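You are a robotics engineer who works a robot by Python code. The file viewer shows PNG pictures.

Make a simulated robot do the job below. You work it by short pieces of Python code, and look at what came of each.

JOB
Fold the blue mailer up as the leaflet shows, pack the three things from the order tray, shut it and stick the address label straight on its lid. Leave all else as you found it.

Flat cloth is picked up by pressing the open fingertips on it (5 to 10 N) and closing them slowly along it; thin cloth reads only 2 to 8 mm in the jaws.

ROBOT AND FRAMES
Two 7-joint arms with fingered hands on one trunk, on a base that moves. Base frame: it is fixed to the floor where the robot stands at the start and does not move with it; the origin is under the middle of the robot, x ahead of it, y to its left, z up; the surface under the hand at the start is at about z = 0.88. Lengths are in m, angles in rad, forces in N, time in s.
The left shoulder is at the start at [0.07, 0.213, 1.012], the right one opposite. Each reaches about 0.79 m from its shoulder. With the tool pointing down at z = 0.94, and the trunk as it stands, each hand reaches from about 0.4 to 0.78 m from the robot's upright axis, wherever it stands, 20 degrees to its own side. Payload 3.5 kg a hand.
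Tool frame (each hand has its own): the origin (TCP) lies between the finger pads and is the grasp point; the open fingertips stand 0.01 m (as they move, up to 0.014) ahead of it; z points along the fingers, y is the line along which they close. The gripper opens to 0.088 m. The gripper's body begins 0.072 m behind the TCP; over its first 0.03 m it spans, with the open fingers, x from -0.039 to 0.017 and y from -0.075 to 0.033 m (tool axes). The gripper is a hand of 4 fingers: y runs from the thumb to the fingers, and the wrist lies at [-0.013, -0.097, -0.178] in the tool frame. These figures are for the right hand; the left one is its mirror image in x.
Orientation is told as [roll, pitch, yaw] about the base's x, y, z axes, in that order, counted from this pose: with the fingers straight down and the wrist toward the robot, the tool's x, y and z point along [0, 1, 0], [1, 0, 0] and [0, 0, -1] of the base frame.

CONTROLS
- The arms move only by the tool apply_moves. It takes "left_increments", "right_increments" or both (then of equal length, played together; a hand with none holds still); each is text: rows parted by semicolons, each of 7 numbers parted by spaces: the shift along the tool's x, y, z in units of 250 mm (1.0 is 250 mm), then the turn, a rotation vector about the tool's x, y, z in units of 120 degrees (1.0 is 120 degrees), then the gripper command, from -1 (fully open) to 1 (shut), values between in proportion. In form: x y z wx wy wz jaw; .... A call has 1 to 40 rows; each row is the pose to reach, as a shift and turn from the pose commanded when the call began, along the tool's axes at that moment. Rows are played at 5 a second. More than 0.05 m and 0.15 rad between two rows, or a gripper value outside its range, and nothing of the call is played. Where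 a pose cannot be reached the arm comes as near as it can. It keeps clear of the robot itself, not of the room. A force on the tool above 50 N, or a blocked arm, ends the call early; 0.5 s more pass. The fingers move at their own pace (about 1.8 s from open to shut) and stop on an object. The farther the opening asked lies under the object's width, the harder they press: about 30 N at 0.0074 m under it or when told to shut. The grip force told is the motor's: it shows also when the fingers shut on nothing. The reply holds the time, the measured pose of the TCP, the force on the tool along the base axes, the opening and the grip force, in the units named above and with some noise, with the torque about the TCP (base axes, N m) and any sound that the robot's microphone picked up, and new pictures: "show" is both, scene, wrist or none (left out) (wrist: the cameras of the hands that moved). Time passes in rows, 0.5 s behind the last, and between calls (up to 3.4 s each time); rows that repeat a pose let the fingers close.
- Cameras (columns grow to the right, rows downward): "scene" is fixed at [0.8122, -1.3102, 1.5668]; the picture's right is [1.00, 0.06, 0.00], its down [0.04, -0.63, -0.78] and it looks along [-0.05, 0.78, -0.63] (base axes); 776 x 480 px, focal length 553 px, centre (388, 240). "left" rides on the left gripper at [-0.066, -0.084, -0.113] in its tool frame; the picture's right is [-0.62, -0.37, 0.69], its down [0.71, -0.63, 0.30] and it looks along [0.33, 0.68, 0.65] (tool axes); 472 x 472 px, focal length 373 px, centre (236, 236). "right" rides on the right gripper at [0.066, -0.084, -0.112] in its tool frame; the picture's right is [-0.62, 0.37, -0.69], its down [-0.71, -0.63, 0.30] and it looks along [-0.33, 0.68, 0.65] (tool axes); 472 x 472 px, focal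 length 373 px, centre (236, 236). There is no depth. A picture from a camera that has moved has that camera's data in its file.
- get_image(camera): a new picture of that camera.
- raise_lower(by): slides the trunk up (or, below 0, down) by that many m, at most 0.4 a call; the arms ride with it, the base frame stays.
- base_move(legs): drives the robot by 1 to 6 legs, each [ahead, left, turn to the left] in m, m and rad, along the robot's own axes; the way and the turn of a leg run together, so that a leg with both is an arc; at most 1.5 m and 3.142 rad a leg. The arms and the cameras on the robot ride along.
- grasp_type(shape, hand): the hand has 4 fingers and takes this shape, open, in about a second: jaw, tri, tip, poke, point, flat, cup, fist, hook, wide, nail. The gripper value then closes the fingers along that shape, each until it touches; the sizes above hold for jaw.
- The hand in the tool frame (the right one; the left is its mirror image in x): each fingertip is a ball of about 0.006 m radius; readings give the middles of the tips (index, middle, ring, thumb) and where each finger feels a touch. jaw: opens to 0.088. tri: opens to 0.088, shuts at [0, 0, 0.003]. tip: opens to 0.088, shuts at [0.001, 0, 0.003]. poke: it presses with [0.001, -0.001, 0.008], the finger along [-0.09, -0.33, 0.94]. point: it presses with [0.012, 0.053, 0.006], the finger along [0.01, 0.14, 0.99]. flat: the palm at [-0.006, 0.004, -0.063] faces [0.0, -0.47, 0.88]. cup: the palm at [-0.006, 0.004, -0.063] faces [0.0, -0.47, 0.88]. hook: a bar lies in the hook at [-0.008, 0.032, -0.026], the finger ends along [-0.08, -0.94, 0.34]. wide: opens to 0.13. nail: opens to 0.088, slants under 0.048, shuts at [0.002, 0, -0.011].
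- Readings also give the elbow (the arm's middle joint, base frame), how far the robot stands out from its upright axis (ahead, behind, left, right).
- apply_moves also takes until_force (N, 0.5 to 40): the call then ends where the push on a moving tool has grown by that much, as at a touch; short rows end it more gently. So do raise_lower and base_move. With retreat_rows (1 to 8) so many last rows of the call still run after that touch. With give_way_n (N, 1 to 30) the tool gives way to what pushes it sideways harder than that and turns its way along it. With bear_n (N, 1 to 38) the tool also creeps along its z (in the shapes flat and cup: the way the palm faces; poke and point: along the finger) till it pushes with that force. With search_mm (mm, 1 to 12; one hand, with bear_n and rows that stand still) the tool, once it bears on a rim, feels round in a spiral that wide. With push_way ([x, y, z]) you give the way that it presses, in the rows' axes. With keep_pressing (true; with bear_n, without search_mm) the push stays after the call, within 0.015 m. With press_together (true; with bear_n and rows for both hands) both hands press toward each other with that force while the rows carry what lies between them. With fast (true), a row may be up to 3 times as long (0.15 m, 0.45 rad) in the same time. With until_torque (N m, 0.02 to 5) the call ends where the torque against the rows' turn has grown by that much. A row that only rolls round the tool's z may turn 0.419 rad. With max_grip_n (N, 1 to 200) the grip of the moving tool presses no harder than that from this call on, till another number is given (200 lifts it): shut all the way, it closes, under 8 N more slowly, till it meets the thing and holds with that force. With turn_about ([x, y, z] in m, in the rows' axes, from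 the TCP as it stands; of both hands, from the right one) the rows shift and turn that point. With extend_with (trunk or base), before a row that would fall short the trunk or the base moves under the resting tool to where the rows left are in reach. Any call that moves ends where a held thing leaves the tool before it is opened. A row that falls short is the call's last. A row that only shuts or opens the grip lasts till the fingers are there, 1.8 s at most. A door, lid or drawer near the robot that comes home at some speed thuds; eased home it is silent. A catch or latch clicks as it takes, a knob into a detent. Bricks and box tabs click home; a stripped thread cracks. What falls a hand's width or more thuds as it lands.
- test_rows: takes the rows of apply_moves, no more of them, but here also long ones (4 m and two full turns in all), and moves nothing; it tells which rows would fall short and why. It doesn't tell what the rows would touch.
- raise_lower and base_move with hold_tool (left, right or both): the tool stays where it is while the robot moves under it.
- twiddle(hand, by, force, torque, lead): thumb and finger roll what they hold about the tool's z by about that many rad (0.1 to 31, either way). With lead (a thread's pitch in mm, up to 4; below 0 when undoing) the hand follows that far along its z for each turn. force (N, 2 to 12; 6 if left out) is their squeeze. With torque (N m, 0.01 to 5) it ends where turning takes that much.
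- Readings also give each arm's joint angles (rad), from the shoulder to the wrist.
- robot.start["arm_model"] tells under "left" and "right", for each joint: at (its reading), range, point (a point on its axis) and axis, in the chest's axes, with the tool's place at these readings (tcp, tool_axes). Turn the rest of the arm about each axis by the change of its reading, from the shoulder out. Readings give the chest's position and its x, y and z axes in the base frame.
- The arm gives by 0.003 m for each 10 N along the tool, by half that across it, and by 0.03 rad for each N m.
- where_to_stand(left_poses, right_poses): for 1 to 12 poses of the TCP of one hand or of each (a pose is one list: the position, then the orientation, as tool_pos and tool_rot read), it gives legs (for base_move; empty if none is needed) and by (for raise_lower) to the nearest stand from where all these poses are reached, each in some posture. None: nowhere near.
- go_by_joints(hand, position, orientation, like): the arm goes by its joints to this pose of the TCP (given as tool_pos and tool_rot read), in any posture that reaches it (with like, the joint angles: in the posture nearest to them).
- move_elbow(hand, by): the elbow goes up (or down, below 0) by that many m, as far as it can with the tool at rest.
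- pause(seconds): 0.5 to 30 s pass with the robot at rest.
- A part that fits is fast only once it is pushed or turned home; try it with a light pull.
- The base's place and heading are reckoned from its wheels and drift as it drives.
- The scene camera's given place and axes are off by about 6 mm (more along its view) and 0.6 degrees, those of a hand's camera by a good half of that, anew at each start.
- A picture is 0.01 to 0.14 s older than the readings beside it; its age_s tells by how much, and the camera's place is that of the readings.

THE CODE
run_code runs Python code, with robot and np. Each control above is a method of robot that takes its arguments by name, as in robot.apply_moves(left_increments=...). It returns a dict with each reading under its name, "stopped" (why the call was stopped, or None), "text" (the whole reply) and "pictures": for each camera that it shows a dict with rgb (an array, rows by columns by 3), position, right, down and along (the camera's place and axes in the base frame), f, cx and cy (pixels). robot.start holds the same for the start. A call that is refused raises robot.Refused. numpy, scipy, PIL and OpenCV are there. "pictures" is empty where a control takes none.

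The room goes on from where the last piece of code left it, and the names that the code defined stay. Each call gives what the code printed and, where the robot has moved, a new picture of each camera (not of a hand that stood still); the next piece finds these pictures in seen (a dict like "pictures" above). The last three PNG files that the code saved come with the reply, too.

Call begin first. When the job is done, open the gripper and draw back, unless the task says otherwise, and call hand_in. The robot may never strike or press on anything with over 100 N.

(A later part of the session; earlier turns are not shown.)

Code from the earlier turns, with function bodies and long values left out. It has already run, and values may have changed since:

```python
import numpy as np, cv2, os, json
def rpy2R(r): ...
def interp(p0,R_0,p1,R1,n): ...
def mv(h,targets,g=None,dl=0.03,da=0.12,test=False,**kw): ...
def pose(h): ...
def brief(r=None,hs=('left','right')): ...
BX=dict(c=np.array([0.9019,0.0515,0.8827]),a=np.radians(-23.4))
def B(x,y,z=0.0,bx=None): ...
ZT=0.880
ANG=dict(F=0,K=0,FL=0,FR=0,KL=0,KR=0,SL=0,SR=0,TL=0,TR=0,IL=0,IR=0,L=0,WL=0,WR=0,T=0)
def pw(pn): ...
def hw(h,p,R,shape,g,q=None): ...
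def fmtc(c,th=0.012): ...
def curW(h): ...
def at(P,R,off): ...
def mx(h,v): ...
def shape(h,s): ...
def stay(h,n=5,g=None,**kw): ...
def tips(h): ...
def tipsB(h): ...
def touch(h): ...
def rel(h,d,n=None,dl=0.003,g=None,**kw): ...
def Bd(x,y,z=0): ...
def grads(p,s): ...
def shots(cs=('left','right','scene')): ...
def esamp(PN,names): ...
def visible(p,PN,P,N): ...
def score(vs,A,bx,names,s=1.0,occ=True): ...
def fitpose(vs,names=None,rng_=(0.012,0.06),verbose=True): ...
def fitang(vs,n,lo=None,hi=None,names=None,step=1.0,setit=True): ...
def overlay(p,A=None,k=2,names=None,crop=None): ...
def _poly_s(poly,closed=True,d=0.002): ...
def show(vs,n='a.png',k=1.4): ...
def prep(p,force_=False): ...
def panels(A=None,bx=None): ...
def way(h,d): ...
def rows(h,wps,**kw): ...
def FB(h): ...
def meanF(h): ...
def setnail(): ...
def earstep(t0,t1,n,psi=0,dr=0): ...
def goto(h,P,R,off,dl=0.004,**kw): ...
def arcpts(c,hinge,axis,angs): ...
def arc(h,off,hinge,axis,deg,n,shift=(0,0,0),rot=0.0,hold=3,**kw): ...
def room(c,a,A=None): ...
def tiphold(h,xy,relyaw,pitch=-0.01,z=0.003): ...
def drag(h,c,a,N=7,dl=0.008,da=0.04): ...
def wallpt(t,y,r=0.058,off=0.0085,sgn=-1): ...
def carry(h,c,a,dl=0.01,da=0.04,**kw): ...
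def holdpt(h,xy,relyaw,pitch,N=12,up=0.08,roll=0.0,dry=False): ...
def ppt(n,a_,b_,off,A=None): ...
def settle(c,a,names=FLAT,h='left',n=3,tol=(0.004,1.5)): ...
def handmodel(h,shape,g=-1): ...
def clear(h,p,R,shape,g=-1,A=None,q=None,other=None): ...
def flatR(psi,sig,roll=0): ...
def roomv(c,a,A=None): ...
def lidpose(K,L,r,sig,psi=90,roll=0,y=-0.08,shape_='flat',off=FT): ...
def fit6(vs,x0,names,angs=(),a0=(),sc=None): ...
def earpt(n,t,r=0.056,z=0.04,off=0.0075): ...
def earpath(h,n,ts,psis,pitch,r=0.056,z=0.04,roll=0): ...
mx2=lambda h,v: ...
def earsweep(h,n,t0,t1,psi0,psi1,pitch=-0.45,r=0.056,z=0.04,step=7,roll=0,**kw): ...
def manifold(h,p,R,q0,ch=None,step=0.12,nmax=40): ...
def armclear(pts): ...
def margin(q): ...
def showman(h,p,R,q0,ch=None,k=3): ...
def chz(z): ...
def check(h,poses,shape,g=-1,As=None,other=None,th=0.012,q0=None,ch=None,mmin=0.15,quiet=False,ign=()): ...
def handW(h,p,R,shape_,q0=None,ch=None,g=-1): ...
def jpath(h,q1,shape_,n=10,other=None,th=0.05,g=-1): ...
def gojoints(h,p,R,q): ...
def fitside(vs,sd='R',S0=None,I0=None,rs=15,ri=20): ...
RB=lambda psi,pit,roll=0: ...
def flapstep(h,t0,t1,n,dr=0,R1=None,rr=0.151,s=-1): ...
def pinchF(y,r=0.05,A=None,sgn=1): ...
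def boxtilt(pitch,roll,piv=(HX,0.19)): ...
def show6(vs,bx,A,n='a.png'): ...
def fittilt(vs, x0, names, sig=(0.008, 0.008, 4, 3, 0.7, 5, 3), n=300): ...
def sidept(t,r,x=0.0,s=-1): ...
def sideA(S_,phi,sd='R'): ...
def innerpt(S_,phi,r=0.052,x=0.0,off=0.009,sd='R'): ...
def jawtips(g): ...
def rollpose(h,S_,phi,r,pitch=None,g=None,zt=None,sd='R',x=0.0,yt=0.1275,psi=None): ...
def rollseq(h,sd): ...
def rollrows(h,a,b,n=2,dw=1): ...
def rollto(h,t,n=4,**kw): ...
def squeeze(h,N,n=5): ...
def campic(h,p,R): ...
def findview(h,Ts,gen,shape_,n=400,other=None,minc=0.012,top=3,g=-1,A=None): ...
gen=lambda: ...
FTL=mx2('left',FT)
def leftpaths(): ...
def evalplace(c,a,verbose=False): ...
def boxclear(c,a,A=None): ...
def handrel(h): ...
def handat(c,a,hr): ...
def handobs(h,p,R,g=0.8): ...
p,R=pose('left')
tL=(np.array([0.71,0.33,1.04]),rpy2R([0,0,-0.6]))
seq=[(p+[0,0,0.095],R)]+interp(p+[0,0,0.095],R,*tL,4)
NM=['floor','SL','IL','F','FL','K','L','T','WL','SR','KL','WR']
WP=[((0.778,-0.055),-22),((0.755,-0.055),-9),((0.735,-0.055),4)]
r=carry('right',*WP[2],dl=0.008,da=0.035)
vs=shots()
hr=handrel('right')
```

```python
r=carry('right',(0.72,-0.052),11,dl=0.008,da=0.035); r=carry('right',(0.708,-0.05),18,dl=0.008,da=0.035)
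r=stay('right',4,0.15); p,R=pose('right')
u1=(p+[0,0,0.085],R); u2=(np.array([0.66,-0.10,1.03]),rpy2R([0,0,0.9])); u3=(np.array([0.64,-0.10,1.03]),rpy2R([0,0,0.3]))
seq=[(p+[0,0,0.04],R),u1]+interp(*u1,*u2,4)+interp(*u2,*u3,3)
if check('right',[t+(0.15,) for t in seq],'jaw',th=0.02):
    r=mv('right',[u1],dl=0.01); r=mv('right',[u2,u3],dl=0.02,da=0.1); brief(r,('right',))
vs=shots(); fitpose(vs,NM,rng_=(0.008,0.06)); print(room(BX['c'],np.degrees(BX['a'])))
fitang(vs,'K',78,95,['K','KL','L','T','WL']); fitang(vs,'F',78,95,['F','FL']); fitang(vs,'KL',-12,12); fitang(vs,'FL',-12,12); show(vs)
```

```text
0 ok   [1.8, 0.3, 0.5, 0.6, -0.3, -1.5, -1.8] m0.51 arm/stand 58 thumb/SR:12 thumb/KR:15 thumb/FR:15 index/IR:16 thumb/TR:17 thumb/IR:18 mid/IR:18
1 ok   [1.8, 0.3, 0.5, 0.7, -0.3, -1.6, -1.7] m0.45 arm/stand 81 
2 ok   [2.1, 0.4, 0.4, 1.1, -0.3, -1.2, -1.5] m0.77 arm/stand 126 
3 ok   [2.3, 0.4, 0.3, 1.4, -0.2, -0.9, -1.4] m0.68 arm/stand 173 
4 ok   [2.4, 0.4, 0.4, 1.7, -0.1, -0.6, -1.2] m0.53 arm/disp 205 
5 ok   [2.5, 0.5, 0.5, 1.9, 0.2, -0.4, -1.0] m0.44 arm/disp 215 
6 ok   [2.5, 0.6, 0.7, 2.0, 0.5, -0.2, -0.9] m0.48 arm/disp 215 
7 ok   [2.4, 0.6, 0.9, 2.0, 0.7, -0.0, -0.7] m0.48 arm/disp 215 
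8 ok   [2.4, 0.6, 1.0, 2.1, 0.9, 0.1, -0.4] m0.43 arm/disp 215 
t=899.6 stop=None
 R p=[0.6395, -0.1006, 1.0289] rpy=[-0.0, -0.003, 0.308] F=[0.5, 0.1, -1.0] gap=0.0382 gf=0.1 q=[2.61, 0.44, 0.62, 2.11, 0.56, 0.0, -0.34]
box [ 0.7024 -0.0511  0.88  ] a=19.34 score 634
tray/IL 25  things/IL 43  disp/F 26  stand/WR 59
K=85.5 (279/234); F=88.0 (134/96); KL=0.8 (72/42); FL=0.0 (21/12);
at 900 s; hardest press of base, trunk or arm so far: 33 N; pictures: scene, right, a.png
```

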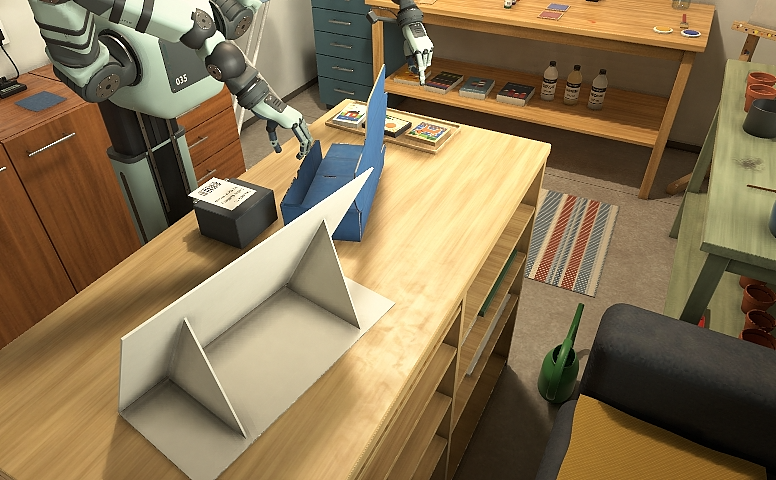

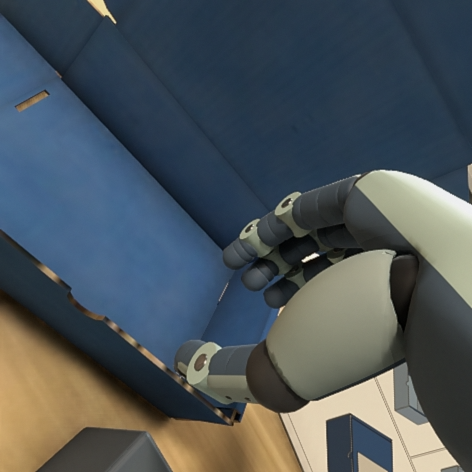

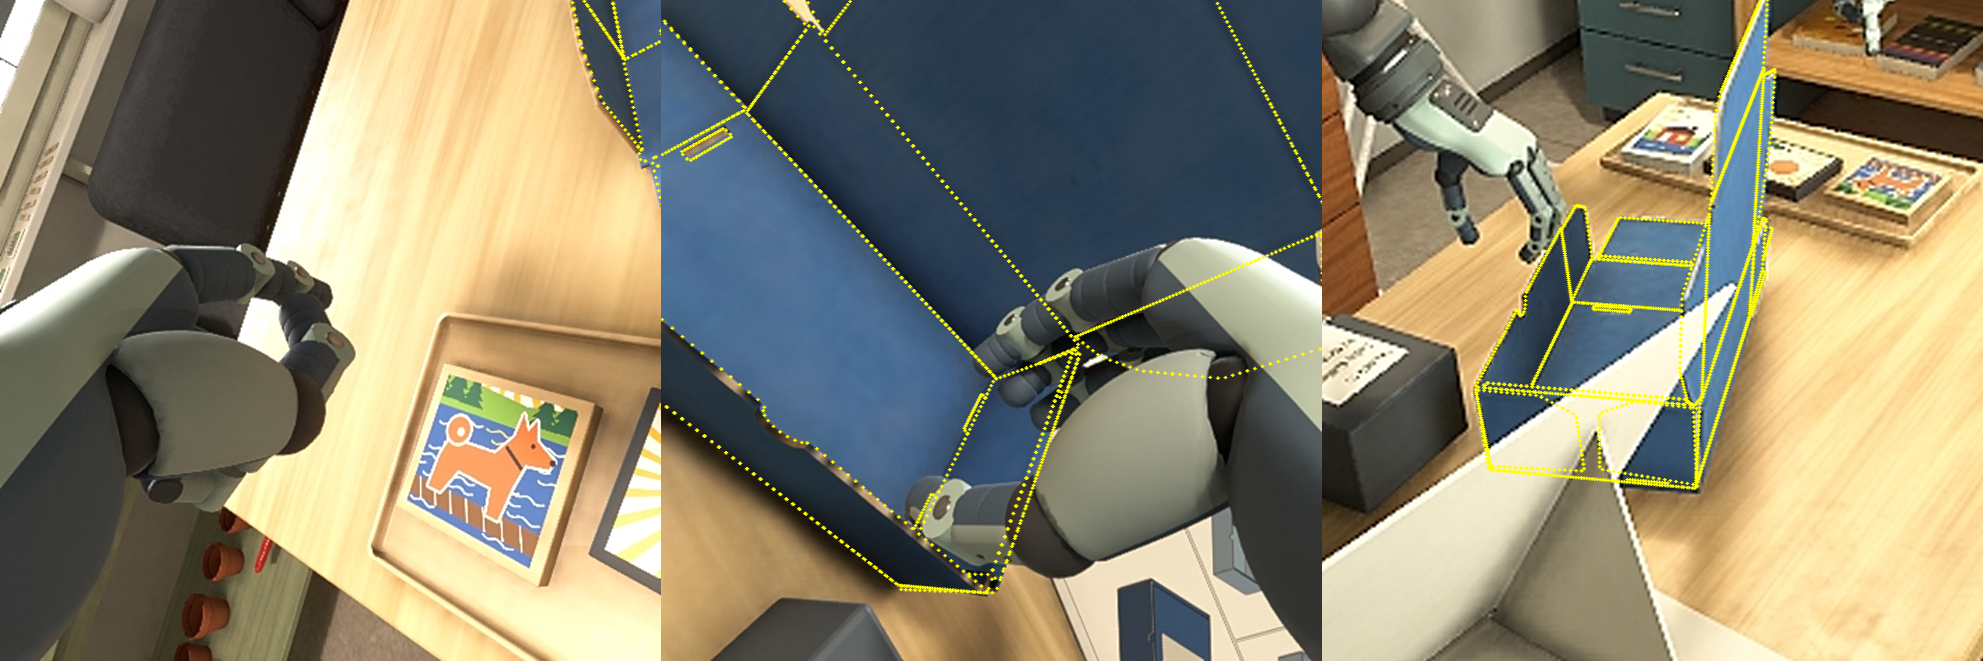

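```python
hp=holdpt('right',(0.018,-0.015),-0.15,0.06,dry=True); p,R=pose('right'); up=(hp[0]+[0,0,0.10],hp[1])
assert check('right',interp(p,R,*up,2)+[(hp[0]+[0,0,0.05],hp[1]),hp],'point',th=0.015)
shape('right','point'); holdpt('right',(0.018,-0.015),-0.15,0.06,N=16,up=0.10)
ts=[-14,0,30,60,90,115,139]; psis=[-92,-92,-90,-88,-85,-80,-76]
P=earpath('left','KL',ts,psis,-0.42,z=0.03)
p,R=pose('left'); a2=(P[0][0]+Bd(0.012,0.03,0.06),P[0][1]); a3=(P[0][0]+Bd(0.006,0.008,0.008),P[0][1])
ok=check('left',interp(p,R,*a2,4)+[a3],'point',other=curW('right'),th=0.02)
ok&=check('left',P,'point',As=[dict(KL=max(t,0)) for t in ts],other=curW('right'),th=0.015,q0=check.q); print(ok)
```

```text
0 ok   [2.4, 0.5, 0.8, 2.0, 0.7, 0.0, -0.3] m0.51 arm/disp 199 
1 ok   [2.3, 0.4, 0.9, 1.9, 0.8, 0.0, -0.3] m0.61 arm/disp 186 
2 ok   [2.2, 0.4, 0.9, 1.9, 0.8, 0.2, -0.3] m0.61 arm/disp 137 
3 ok   [2.0, 0.4, 0.8, 1.9, 0.7, 0.3, -0.4] m0.64 arm/disp 89 index/floor:-2 index/table:2 thumb/F:12
hold [ 0.0213 -0.0135  0.0056] [-4.4 -0.6 12.7]
0 ok   [2.5, 0.6, 0.1, 1.6, -0.2, -0.6, -1.1] m0.49 arm/things 239 
1 ok   [2.3, 0.7, 0.2, 1.5, -0.3, -0.6, -1.2] m0.64 arm/things 203 
2 ok   [2.1, 0.7, 0.3, 1.4, -0.5, -0.7, -1.2] m0.84 arm/things 165 
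3 ok   [1.9, 0.7, 0.4, 1.2, -0.6, -0.8, -1.3] m0.83 arm/things 126 
4 ok   [1.7, 0.6, 0.5, 1.1, -0.6, -0.7, -1.3] m0.82 arm/things 74 index/KL:18
0 ok   [1.7, 0.6, 0.5, 1.1, -0.6, -0.7, -1.3] m0.83 arm/things 66 index/KL:11
1 ok   [1.8, 0.6, 0.4, 1.2, -0.6, -0.7, -1.4] m0.84 arm/things 67 index/KL:-2 thumb/KL:11
2 ok   [1.9, 0.6, 0.4, 1.5, -0.6, -0.5, -1.4] m0.86 arm/things 69 index/KL:-1
3 ok   [2.0, 0.6, 0.3, 1.6, -0.6, -0.4, -1.5] m0.90 arm/things 71 index/KL:-1
4 ok   [2.0, 0.6, 0.4, 1.7, -0.5, -0.2, -1.4] m0.81 arm/things 72 index/KL:-1
5 ok   [2.0, 0.5, 0.4, 1.8, -0.5, -0.1, -1.4] m0.76 arm/things 74 index/KL:-1
6 ok   [1.9, 0.5, 0.5, 1.7, -0.4, 0.0, -1.3] m0.78 arm/things 79 index/KL:-1 mid/KL:10 mid/K:12
True
at 908 s; hardest press of base, trunk or arm so far: 33 N; pictures: scene, right
```

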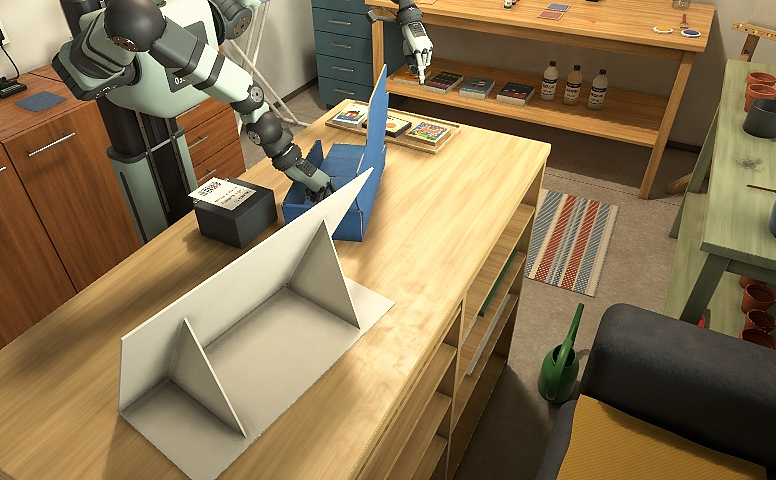

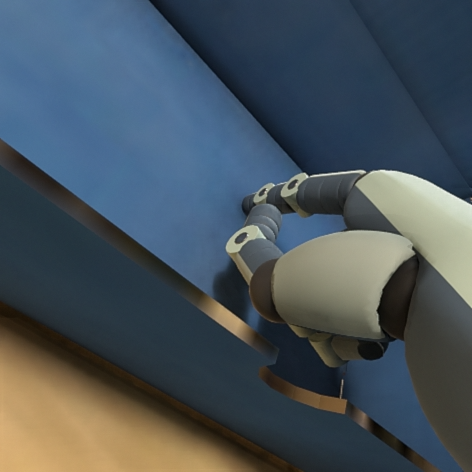

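```python
r=mv('left',[a2],dl=0.02,da=0.1); r=mv('left',[a3,P[0]],dl=0.008); brief(r); print(tipsB('left'))
vs=shots(); fitpose(vs,NM,rng_=(0.005,0.03)); print(tipsB('left')[0]); show(vs)
```

```text
t=913.0 stop=None
 L p=[0.7379, 0.1871, 0.8872] rpy=[-0.002, -0.42, -1.273] F=[-1.1, 0.4, -0.2] gap=0.0805 gf=0.1 q=[1.74, 0.58, 0.45, 1.13, -0.68, -0.69, -1.3]
 R p=[0.6773, -0.0779, 0.8882] rpy=[0.01, 0.026, 0.177] F=[-2.1, -1.7, 15.8] gap=0.0000 gf=0.1 q=[2.17, 0.24, 0.58, 1.9, 0.49, 0.28, -0.23]
  > right_touch: [[0.0123, 0.0567, 0.0039], -, -, -]
[[0.0994 0.1654 0.0286]
 [0.1222 0.2382 0.0485]
 [0.1345 0.2408 0.0519]
 [0.0975 0.1999 0.0394]]
box [ 0.7035 -0.0455  0.88  ] a=19.38 score 760
[0.0965 0.1604 0.0286]
at 913 s; hardest press of base, trunk or arm so far: 33 N; pictures: scene, left, a.png
```

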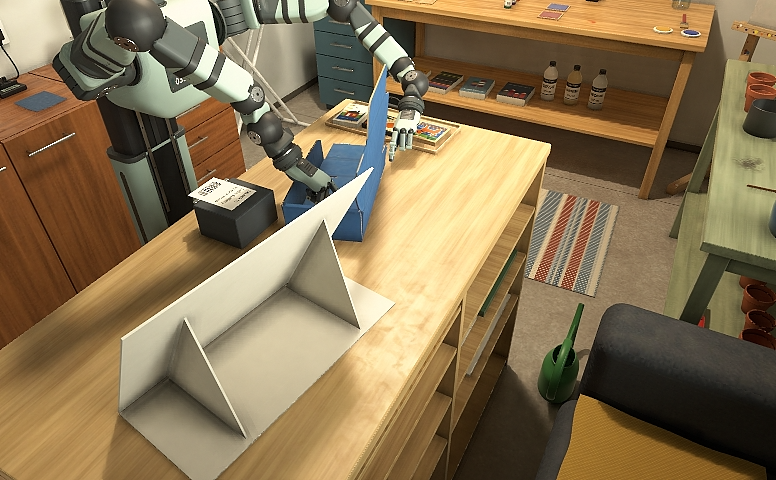

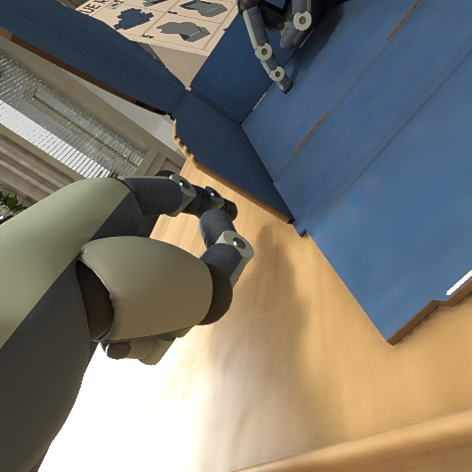

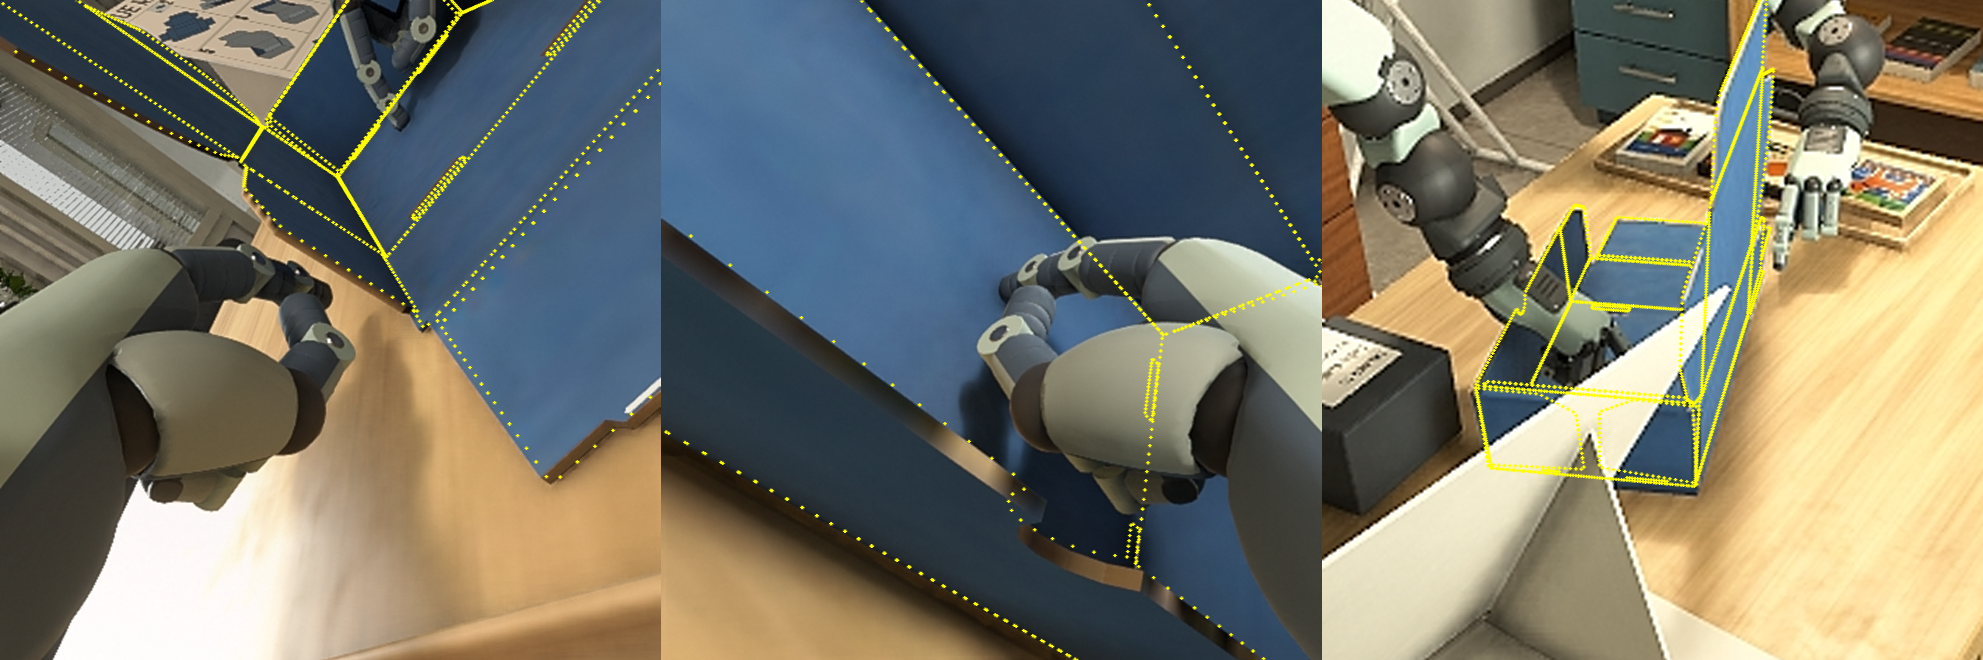

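```python
BX['c']=np.array([0.703,-0.0472,ZT])
r=earsweep('left','KL',-14,90,-92,-85,pitch=-0.42,z=0.03); print(r['stopped'],tipsB('left')[0],meanF('left'))
if np.linalg.norm(meanF('left'))<4:
    r=earsweep('left','KL',90,138,-85,-76,pitch=-0.42,z=0.03); print(r['stopped'],tipsB('left')[0],meanF('left'))
    v1=shots(('left','right')); ANG['KL']=136; fitang(v1,'KL',115,152); show(v1,'b.png')
    r=earsweep('left','KL',138,66,-76,-86,pitch=-0.42,z=0.03,step=10); brief(r)
vs=shots(); ANG['KL']=92; fitang(vs,'KL',70,115); fitang(vs,'K',78,95,['K','KL','L','T','WL']); show(vs)
```

```text
None [0.0225 0.1256 0.0349] [ 0.3  0.9 -0. ]
None [0.036  0.0806 0.0346] [-0.5  0.7  0. ]
KL=137.2 (24/11); t=921.2 stop=None
 L p=[0.6739, 0.1504, 0.8947] rpy=[0.005, -0.419, -1.161] F=[-0.5, 0.7, -0.9] gap=0.0000 gf=0.1 q=[2.0, 0.61, 0.28, 1.68, -0.59, -0.29, -1.44]
 R p=[0.6763, -0.0778, 0.8888] rpy=[0.012, 0.025, 0.179] F=[-2.6, -1.5, 14.7] gap=0.0001 gf=0.1 q=[2.17, 0.24, 0.58, 1.89, 0.48, 0.28, -0.23]
  > left_mean force: [0.04, 0.27, -0.14]
  > right_mean force: [-1.23, -0.18, 16.19]
  > right_touch: [[0.0117, 0.057, 0.005], -, -, -]
KL=92.0 (33/21); K=77.0 (171/146);
at 921 s; hardest press of base, trunk or arm so far: 33 N; pictures: scene, left, b.png, a.png
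```

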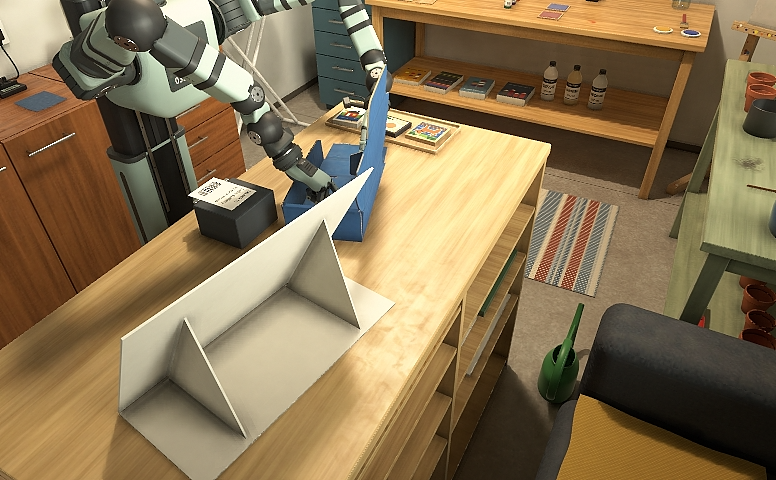

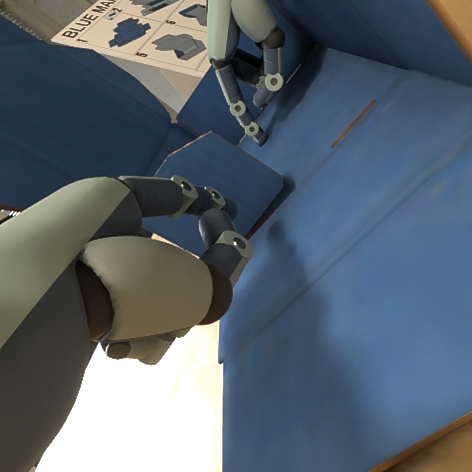

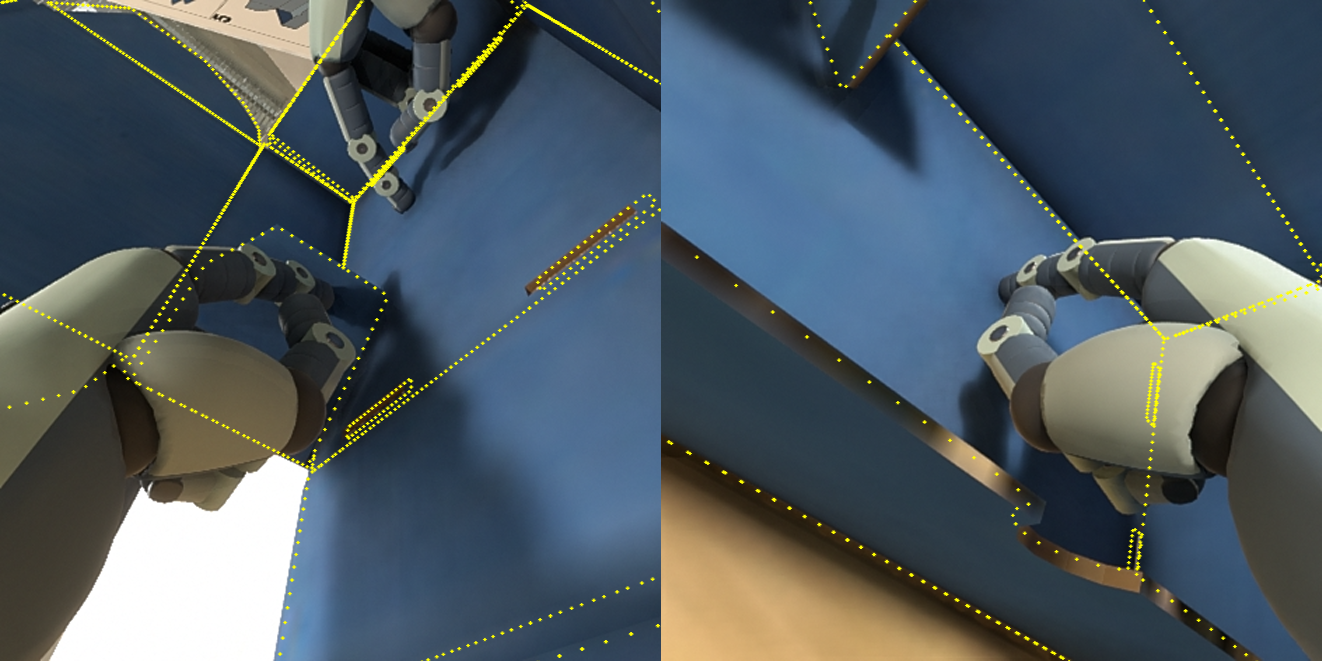

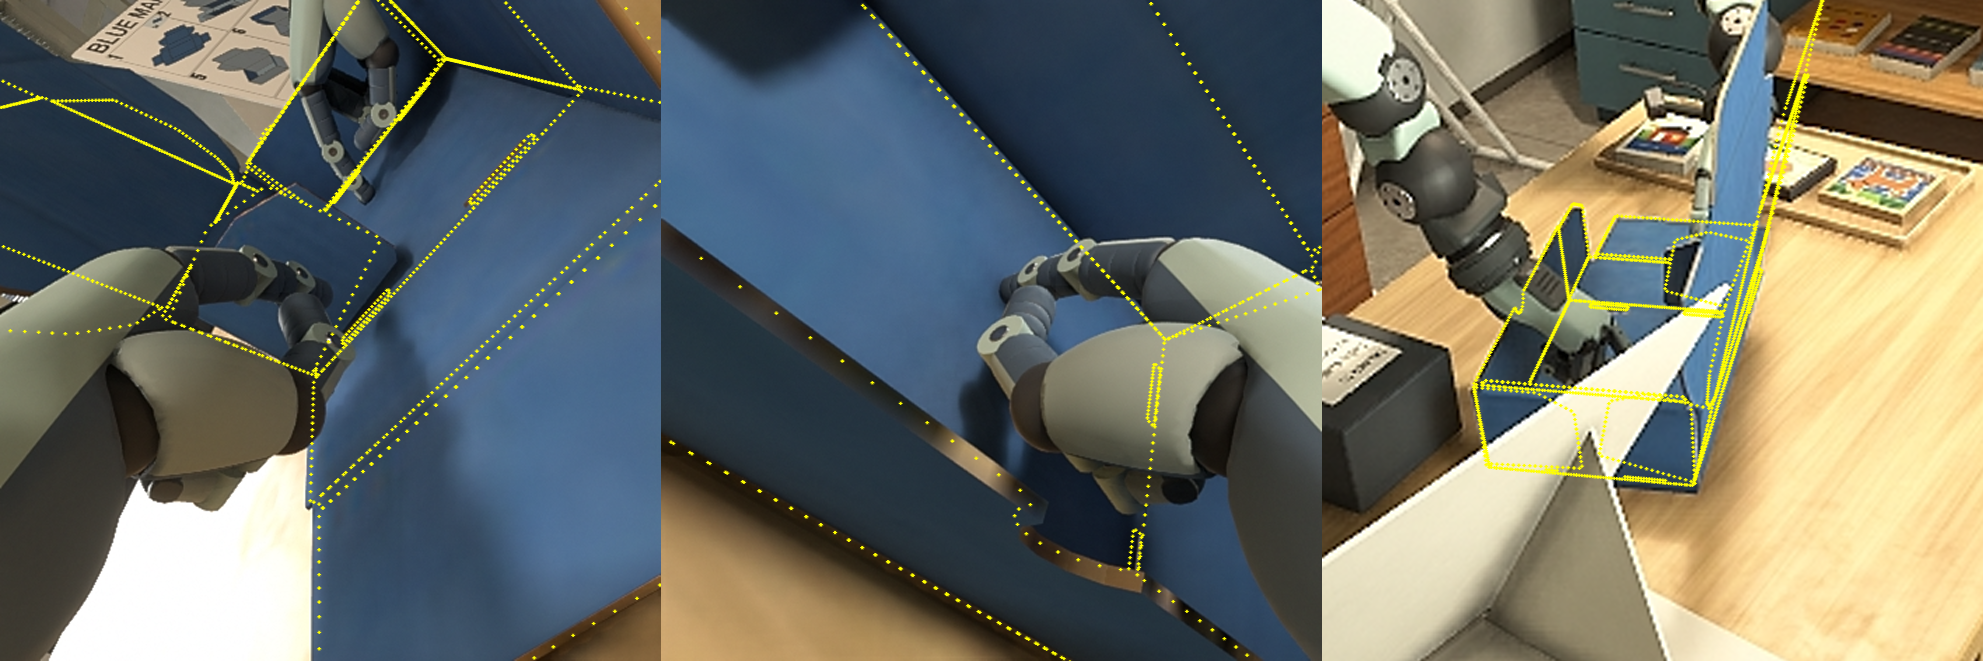

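```python
ANG['K']=85.5; fitang(vs,'KL',80,110)
pitch=-0.3; ts=[-22,0,30,60,90,115,139]; psis=[-95,-95,-94,-92,-90,-87,-84]
P=earpath('left','FL',ts,psis,pitch,z=0.027,r=0.057)
p,R=pose('left'); a1=(p+Bd(0,0.02,0.068),R); a2=(P[0][0]+[0,0,0.072],P[0][1])
ok=check('left',[a1]+interp(*a1,*a2,4)+interp(*a2,*P[0],2),'point',other=curW('right'),th=0.02)
ok&=check('left',P,'point',As=[dict(FL=max(t,0)) for t in ts],other=curW('right'),th=0.018,q0=check.q); print(ok)
```

```text
KL=92.0 (33/25); 0 ok   [2.2, 0.7, 0.2, 1.8, -0.5, -0.4, -1.4] m0.74 arm/things 140 
1 ok   [2.3, 0.7, 0.2, 1.9, -0.5, -0.3, -1.4] m0.62 arm/things 145 
2 ok   [2.4, 0.7, 0.2, 2.0, -0.4, -0.3, -1.5] m0.51 arm/things 150 
3 ok   [2.4, 0.7, 0.2, 2.1, -0.4, -0.3, -1.5] m0.40 arm/things 155 
4 ok   [2.5, 0.7, 0.2, 2.2, -0.3, -0.2, -1.6] m0.29 arm/things 160 
5 ok   [2.3, 0.7, 0.2, 2.2, -0.3, -0.2, -1.6] m0.32 arm/things 124 index/FL:19
6 ok   [2.2, 0.7, 0.2, 2.1, -0.4, -0.2, -1.7] m0.37 arm/things 88 mid/FL:4 index/FL:17
0 ok   [2.2, 0.7, 0.2, 2.1, -0.4, -0.2, -1.7] m0.37 arm/things 88 mid/FL:4 index/FL:17
1 ok   [2.2, 0.7, 0.2, 2.1, -0.4, -0.2, -1.7] m0.44 arm/things 89 index/FL:-3 thumb/FL:11 mid/FL:16
2 ok   [2.2, 0.7, 0.2, 2.0, -0.4, -0.3, -1.6] m0.55 arm/things 90 index/FL:-1
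3 ok   [2.1, 0.6, 0.3, 1.9, -0.4, -0.3, -1.6] m0.63 arm/things 90 index/FL:-1
4 ok   [2.1, 0.6, 0.4, 1.8, -0.4, -0.2, -1.5] m0.68 arm/things 91 index/FL:-1
5 ok   [2.0, 0.5, 0.4, 1.9, -0.3, -0.1, -1.4] m0.66 arm/things 96 index/FL:-1 mid/KL:13
6 ok   [2.0, 0.5, 0.5, 1.9, -0.3, 0.0, -1.4] m0.60 arm/things 106 index/FL:-1 mid/KL:5 thumb/FL:16
True
at 921 s; hardest press of base, trunk or arm so far: 33 N; pictures: none, as the robot has not moved
```

```python
r=mv('left',[a1,a2],dl=0.015); r=mv('left',[P[0]],dl=0.008,until_force=2.5); print(r['stopped'],tipsB('left')[0],touch('left'))
if r['stopped'] is None:
    r=earsweep('left','FL',-22,90,-95,-90,pitch=pitch,z=0.027,r=0.057); print(r['stopped'],tipsB('left')[0],meanF('left'),touch('left'))
    if np.linalg.norm(meanF('left'))<4:
        r=earsweep('left','FL',90,137,-90,-84,pitch=pitch,z=0.027,r=0.057); print(r['stopped'],tipsB('left')[0],meanF('left'))
        v1=shots(('left','right')); ANG['FL']=136; fitang(v1,'FL',115,152); show(v1,'b.png')
        r=earsweep('left','FL',137,62,-84,-92,pitch=pitch,z=0.027,r=0.057,step=10); r=rel('left',Bd(0,0.03,0.07),dl=0.012); brief(r)
vs=shots(); ANG['FL']=92; fitang(vs,'FL',70,115); fitang(vs,'KL',80,110); fitang(vs,'F',80,95); show(vs)
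```

```text
None [-0.1068  0.1679  0.0267] None
None [-0.0192  0.1213  0.0299] [ 0.   0.7 -0.1] left_touch: [[-0.0078, 0.0595, 0.0041], -, -, -]
None [-0.0331  0.083   0.0314] [ 0.7  0.6 -0.3]
FL=141.2 (24/13); t=938.4 stop=None
 L p=[0.6083, 0.1629, 0.9644] rpy=[0.004, -0.304, -1.268] F=[0.4, -0.0, -0.9] gap=0.0807 gf=0.0 q=[2.41, 0.65, 0.13, 1.98, -0.42, -0.39, -1.47]
 R p=[0.6767, -0.0778, 0.8888] rpy=[0.012, 0.023, 0.179] F=[-1.6, -0.5, 16.8] gap=0.0807 gf=0.0 q=[2.17, 0.24, 0.58, 1.89, 0.48, 0.28, -0.23]
  > right_touch: [[0.0122, 0.0576, 0.0035], -, -, -]
FL=92.2 (54/37); KL=94.0 (31/27); F=89.0 (152/102);
at 938 s; hardest press of base, trunk or arm so far: 33 N; pictures: scene, right, left, b.png, a.png
```

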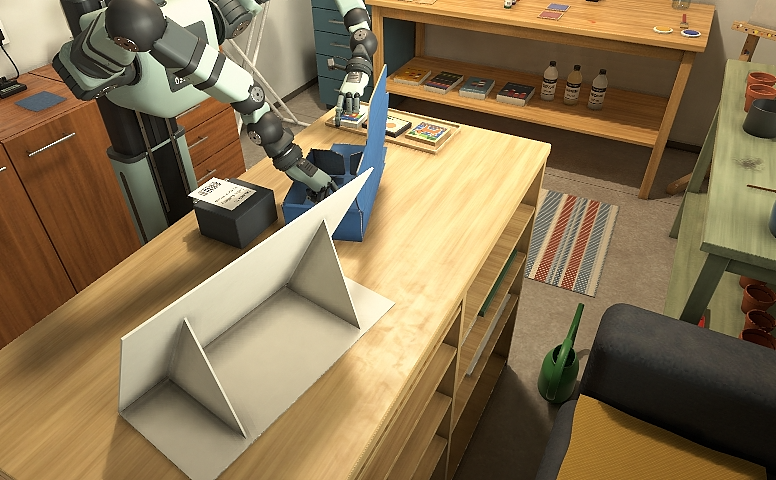

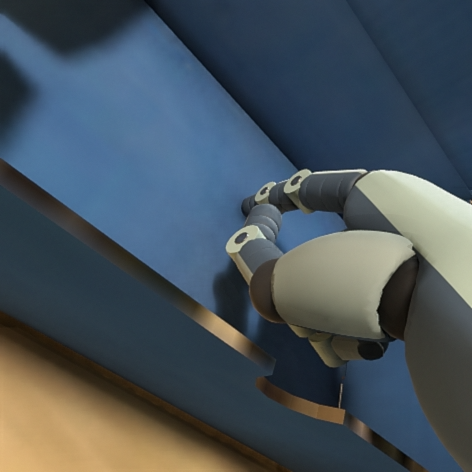

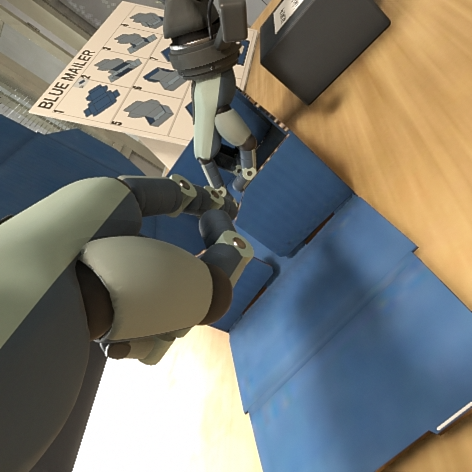

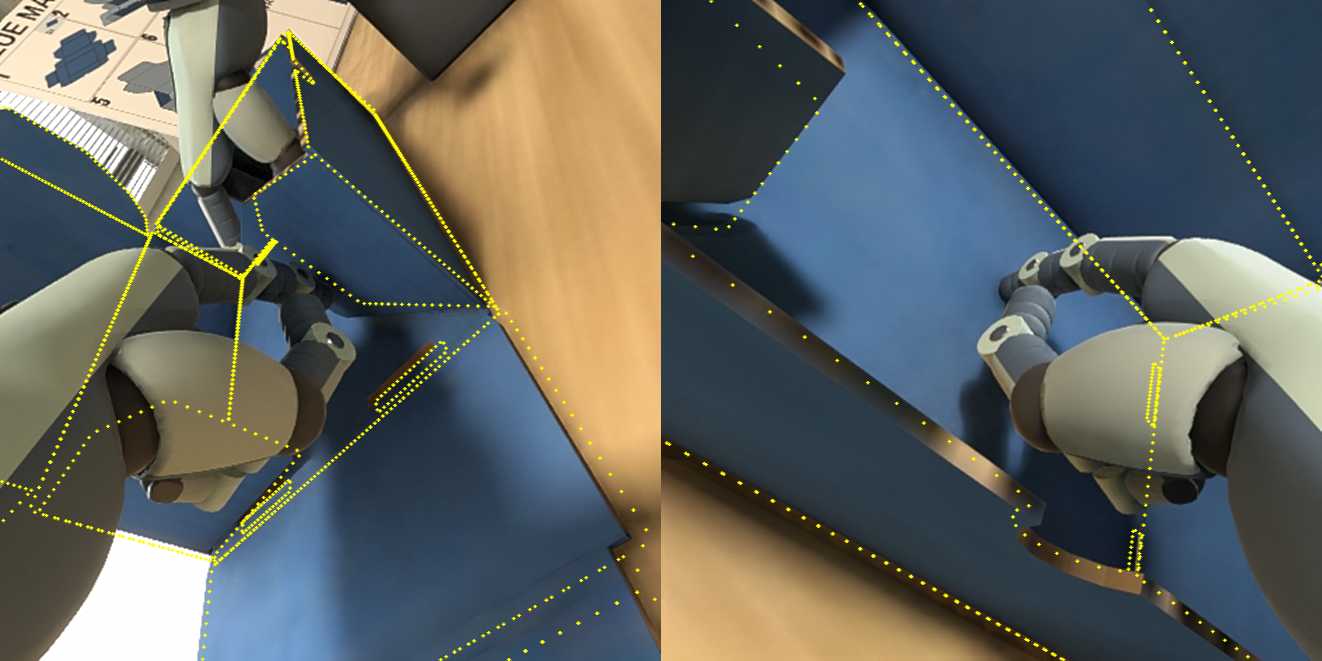

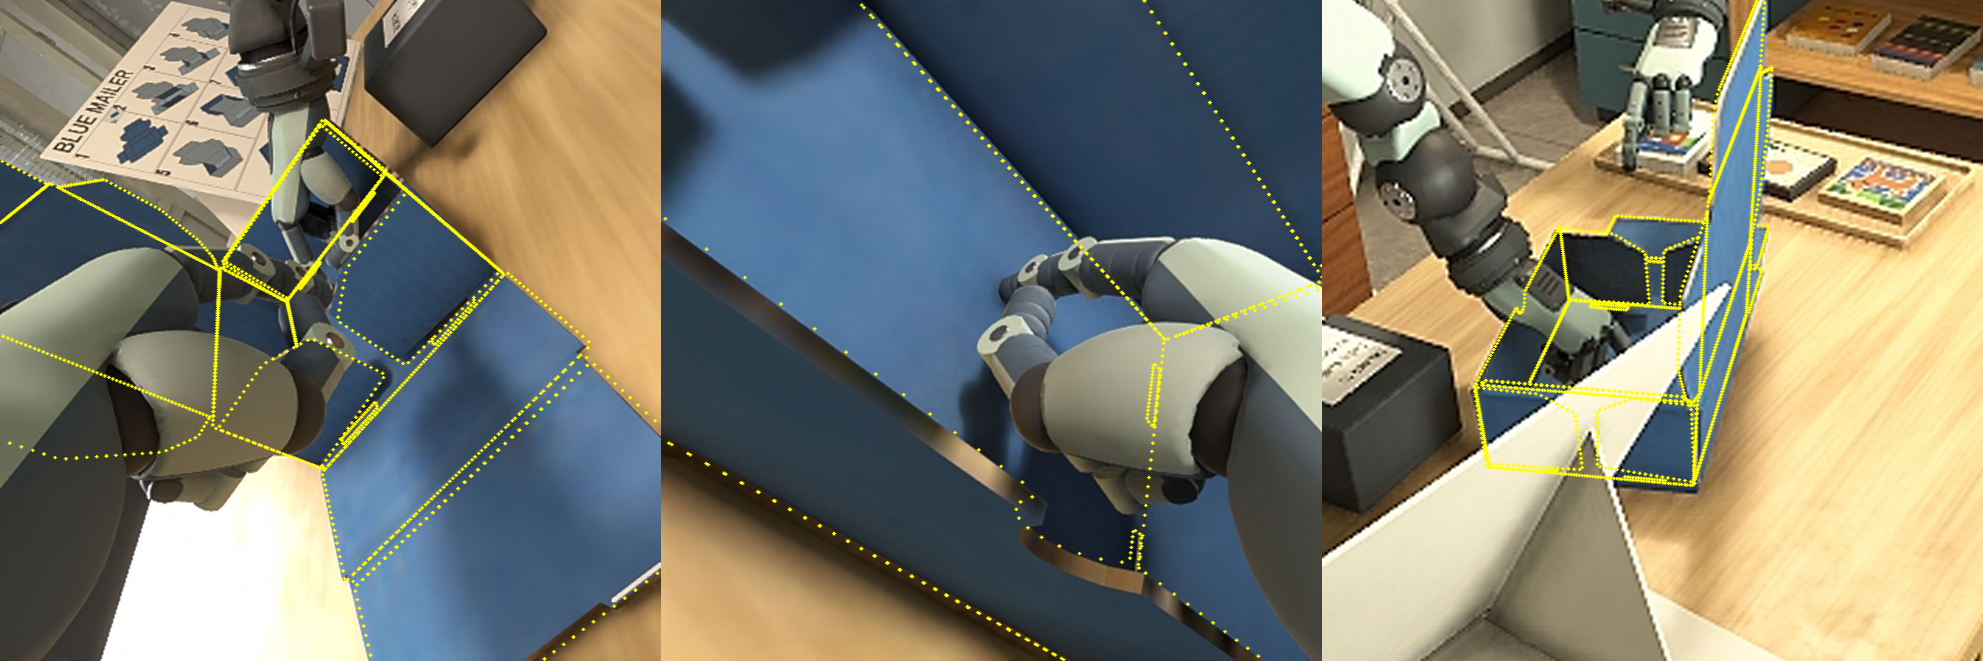

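```python
ANG['F']=88
p,R=pose('left'); tL=(np.array([0.60,0.27,0.99]),rpy2R([0,-0.15,-1.25]))
assert check('left',[tL],'point',th=0.03); mv('left',[tL],dl=0.02); shape('left','flat')
r=rel('right',[0,0,0.10],dl=0.02); shape('right','jaw'); stay('right',1,0.2,max_grip_n=20)
vs=shots(); fitpose(vs,NM,rng_=(0.005,0.03))
pf=(pinchF(0.05)[0],RB(0,-0.08)); up=(pf[0]+[0,0,0.055],pf[1]); p,R=pose('right')
assert check('right',[t+(0.2,) for t in interp(p,R,*up,2)]+[pf+(0.2,)],'jaw',th=0.015,other=curW('left'))
mv('right',[up],dl=0.015); r=mv('right',[pf],dl=0.006,until_force=2.5); print(r['stopped'])
r=stay('right',2,1.0,max_grip_n=20); r=stay('right',3); brief(r,('right',))
vs=shots(); fitpose(vs,NM,rng_=(0.005,0.05)); show(vs)
for c,a in (((0.72,-0.05),24),((0.745,-0.05),30),((0.755,-0.045),34)): print(room(c,a))
```

```text
0 ok   [2.6, 0.7, -0.1, 1.9, -0.4, -0.7, -1.5] m0.34 arm/things 205 
box [ 0.705 -0.05   0.88 ] a=19.15 score 924
0 ok   [2.4, 0.4, 0.8, 2.1, 0.7, 0.2, -0.2] m0.46 arm/disp 175 
1 ok   [2.3, 0.4, 1.0, 2.2, 0.8, 0.3, -0.2] m0.32 arm/disp 176 
2 ok   [2.1, 0.4, 0.9, 2.2, 0.8, 0.5, -0.2] m0.33 arm/disp 125 
None
t=952.6 stop=None
 R p=[0.6128, -0.0277, 0.932] rpy=[0.001, -0.08, 0.336] F=[0.3, -0.3, 0.8] gap=0.0000 gf=20.4 q=[2.33, 0.19, 0.68, 2.2, 0.52, 0.46, -0.12]
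  > left_mean force: [0.09, -0.2, -0.01]
  > right_mean force: [0.16, 0.03, 0.16]
  > right_touch: [[0.0045, -0.0007, 0.0029], [-0.0087, -0.0014, 0.0015], [-0.023, -0.0011, 0.0004], [-0.0004, -0.0044, 0.0021]]
box [ 0.7023 -0.051   0.88  ] a=18.89 score 975
tray/IL 27  things/IL 45  disp/F 50  stand/floor 70
tray/IL 33  things/IL 51  disp/F 77  stand/SR 54
tray/IL 34  things/IL 52  disp/F 89  stand/SR 49
at 953 s; hardest press of base, trunk or arm so far: 33 N; pictures: scene, right, left, a.png
```

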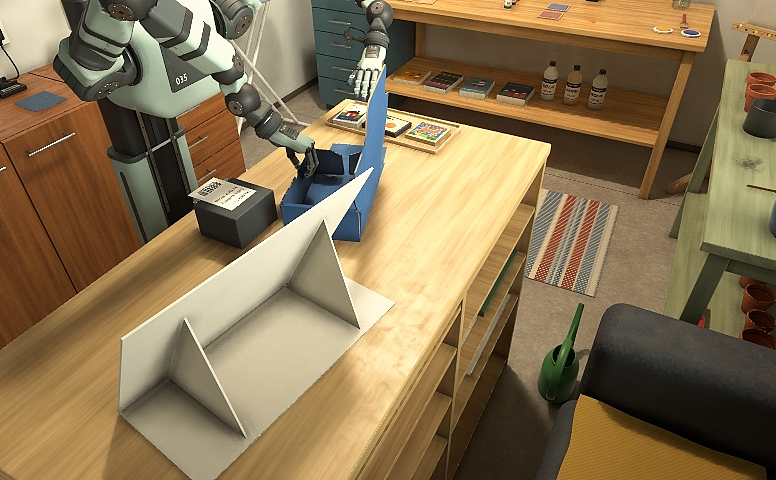

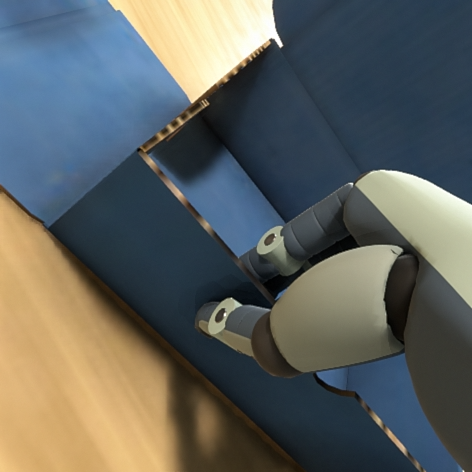

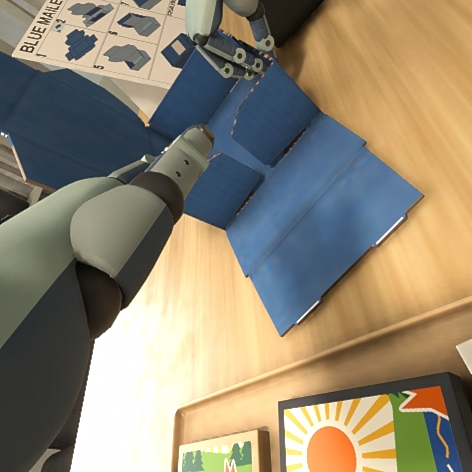

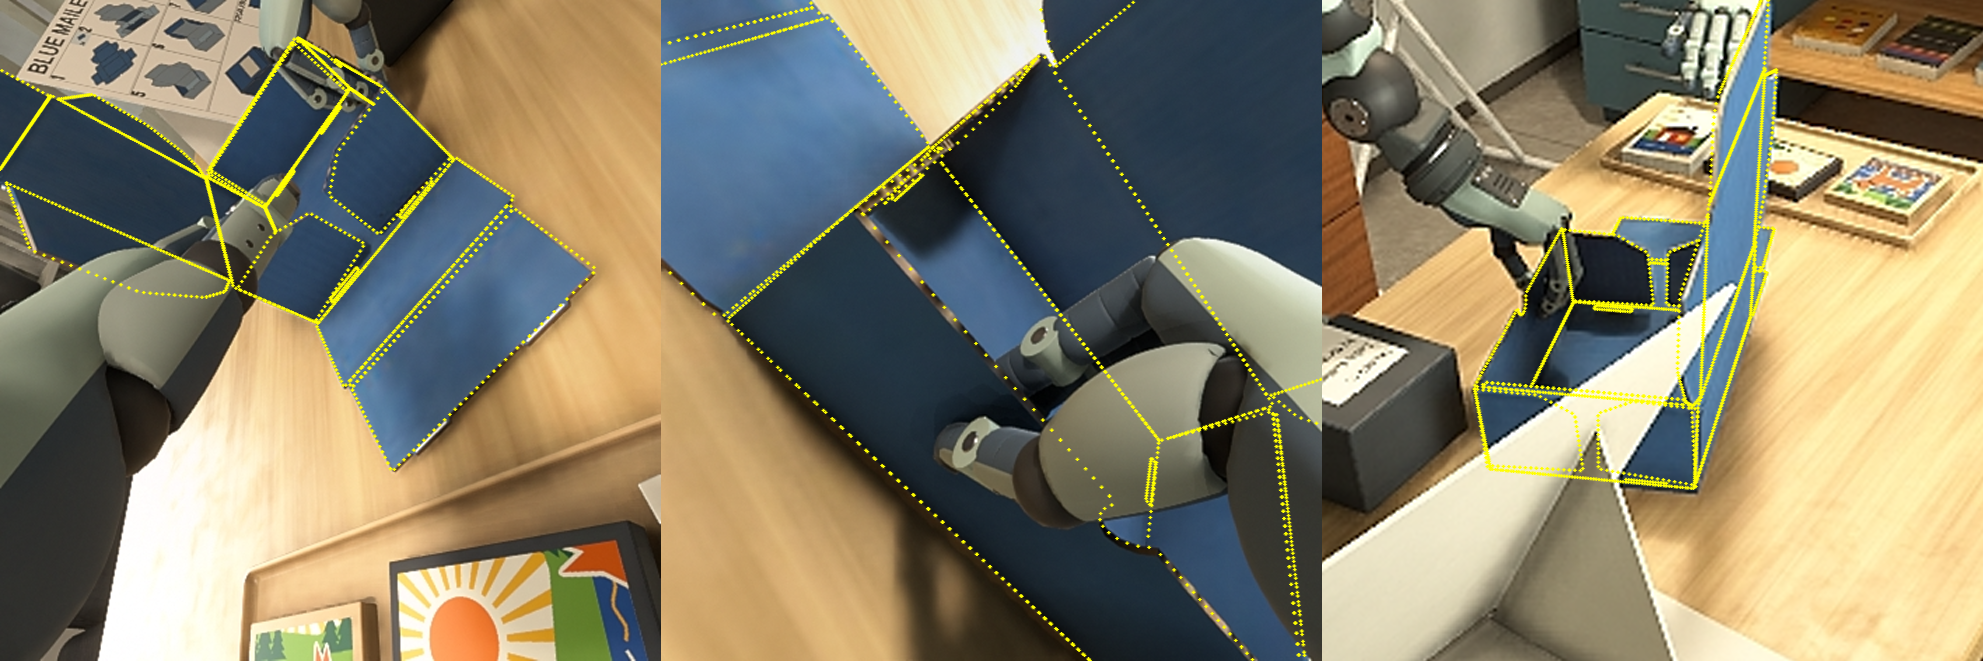

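```python
hr=handrel('right'); assert check('right',[handat((0.745,-0.047),29,hr)+(1,)],'jaw',th=-1)
r=carry('right',(0.745,-0.047),29,dl=0.006,da=0.03)
vs=shots(); fitpose(vs,NM,rng_=(0.008,0.08)); print(room(BX['c'],np.degrees(BX['a'])))
RFL=RB(-100,-0.12); sb=at(B(-0.035,0.288,0.007),RFL,FTL); sbu=(sb[0]+[0,0,0.04],RFL); ins=at(B(-0.035,0.235,0.005),RFL,FTL)
p,R=pose('left')
ok=check('left',interp(p,R,*sbu,2)+[sb,ins],'flat',other=curW('right'),th=0.02); print(ok)
if ok:
    mv('left',[sbu],dl=0.015); r=mv('left',[(sb[0]+[0,0,0.003],RFL)],dl=0.006,until_force=2.5); print(r['stopped'],tipsB('left'))
vs=shots(); show(vs)
```

```text
0 ok   [2.2, 0.4, 0.7, 2.0, 0.4, 0.3, -0.6] m0.48 arm/disp 115 
box [ 0.7449 -0.0511  0.88  ] a=27.00 score 979
tray/IL 31  things/IL 49  disp/F 74  stand/floor 56
0 ok   [2.6, 0.6, -0.2, 2.0, -0.5, -0.6, -1.6] m0.41 arm/things 164 
1 ok   [2.4, 0.6, -0.3, 2.0, -0.6, -0.4, -1.7] m0.47 arm/things 123 
2 ok   [2.3, 0.5, -0.3, 2.0, -0.7, -0.4, -1.7] m0.52 arm/things 83 mid/table:-0 index/table:6 thumb/things:10 mid/IL:13 mid/tray:16 mid/things:17 thumb/tray:18
3 ok   [2.2, 0.5, -0.2, 2.0, -0.6, -0.3, -1.6] m0.55 arm/things 81 mid/IL:-6 mid/table:-2 index/IL:-0 index/table:4 thumb/things:20 thumb/IL:20
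True
None [[-0.0523  0.2961  0.0185]
 [-0.0353  0.2846  0.0142]
 [-0.0166  0.2884  0.0177]
 [-0.0698  0.3353  0.032 ]]
at 959 s; hardest press of base, trunk or arm so far: 33 N; pictures: scene, right, left, a.png
```

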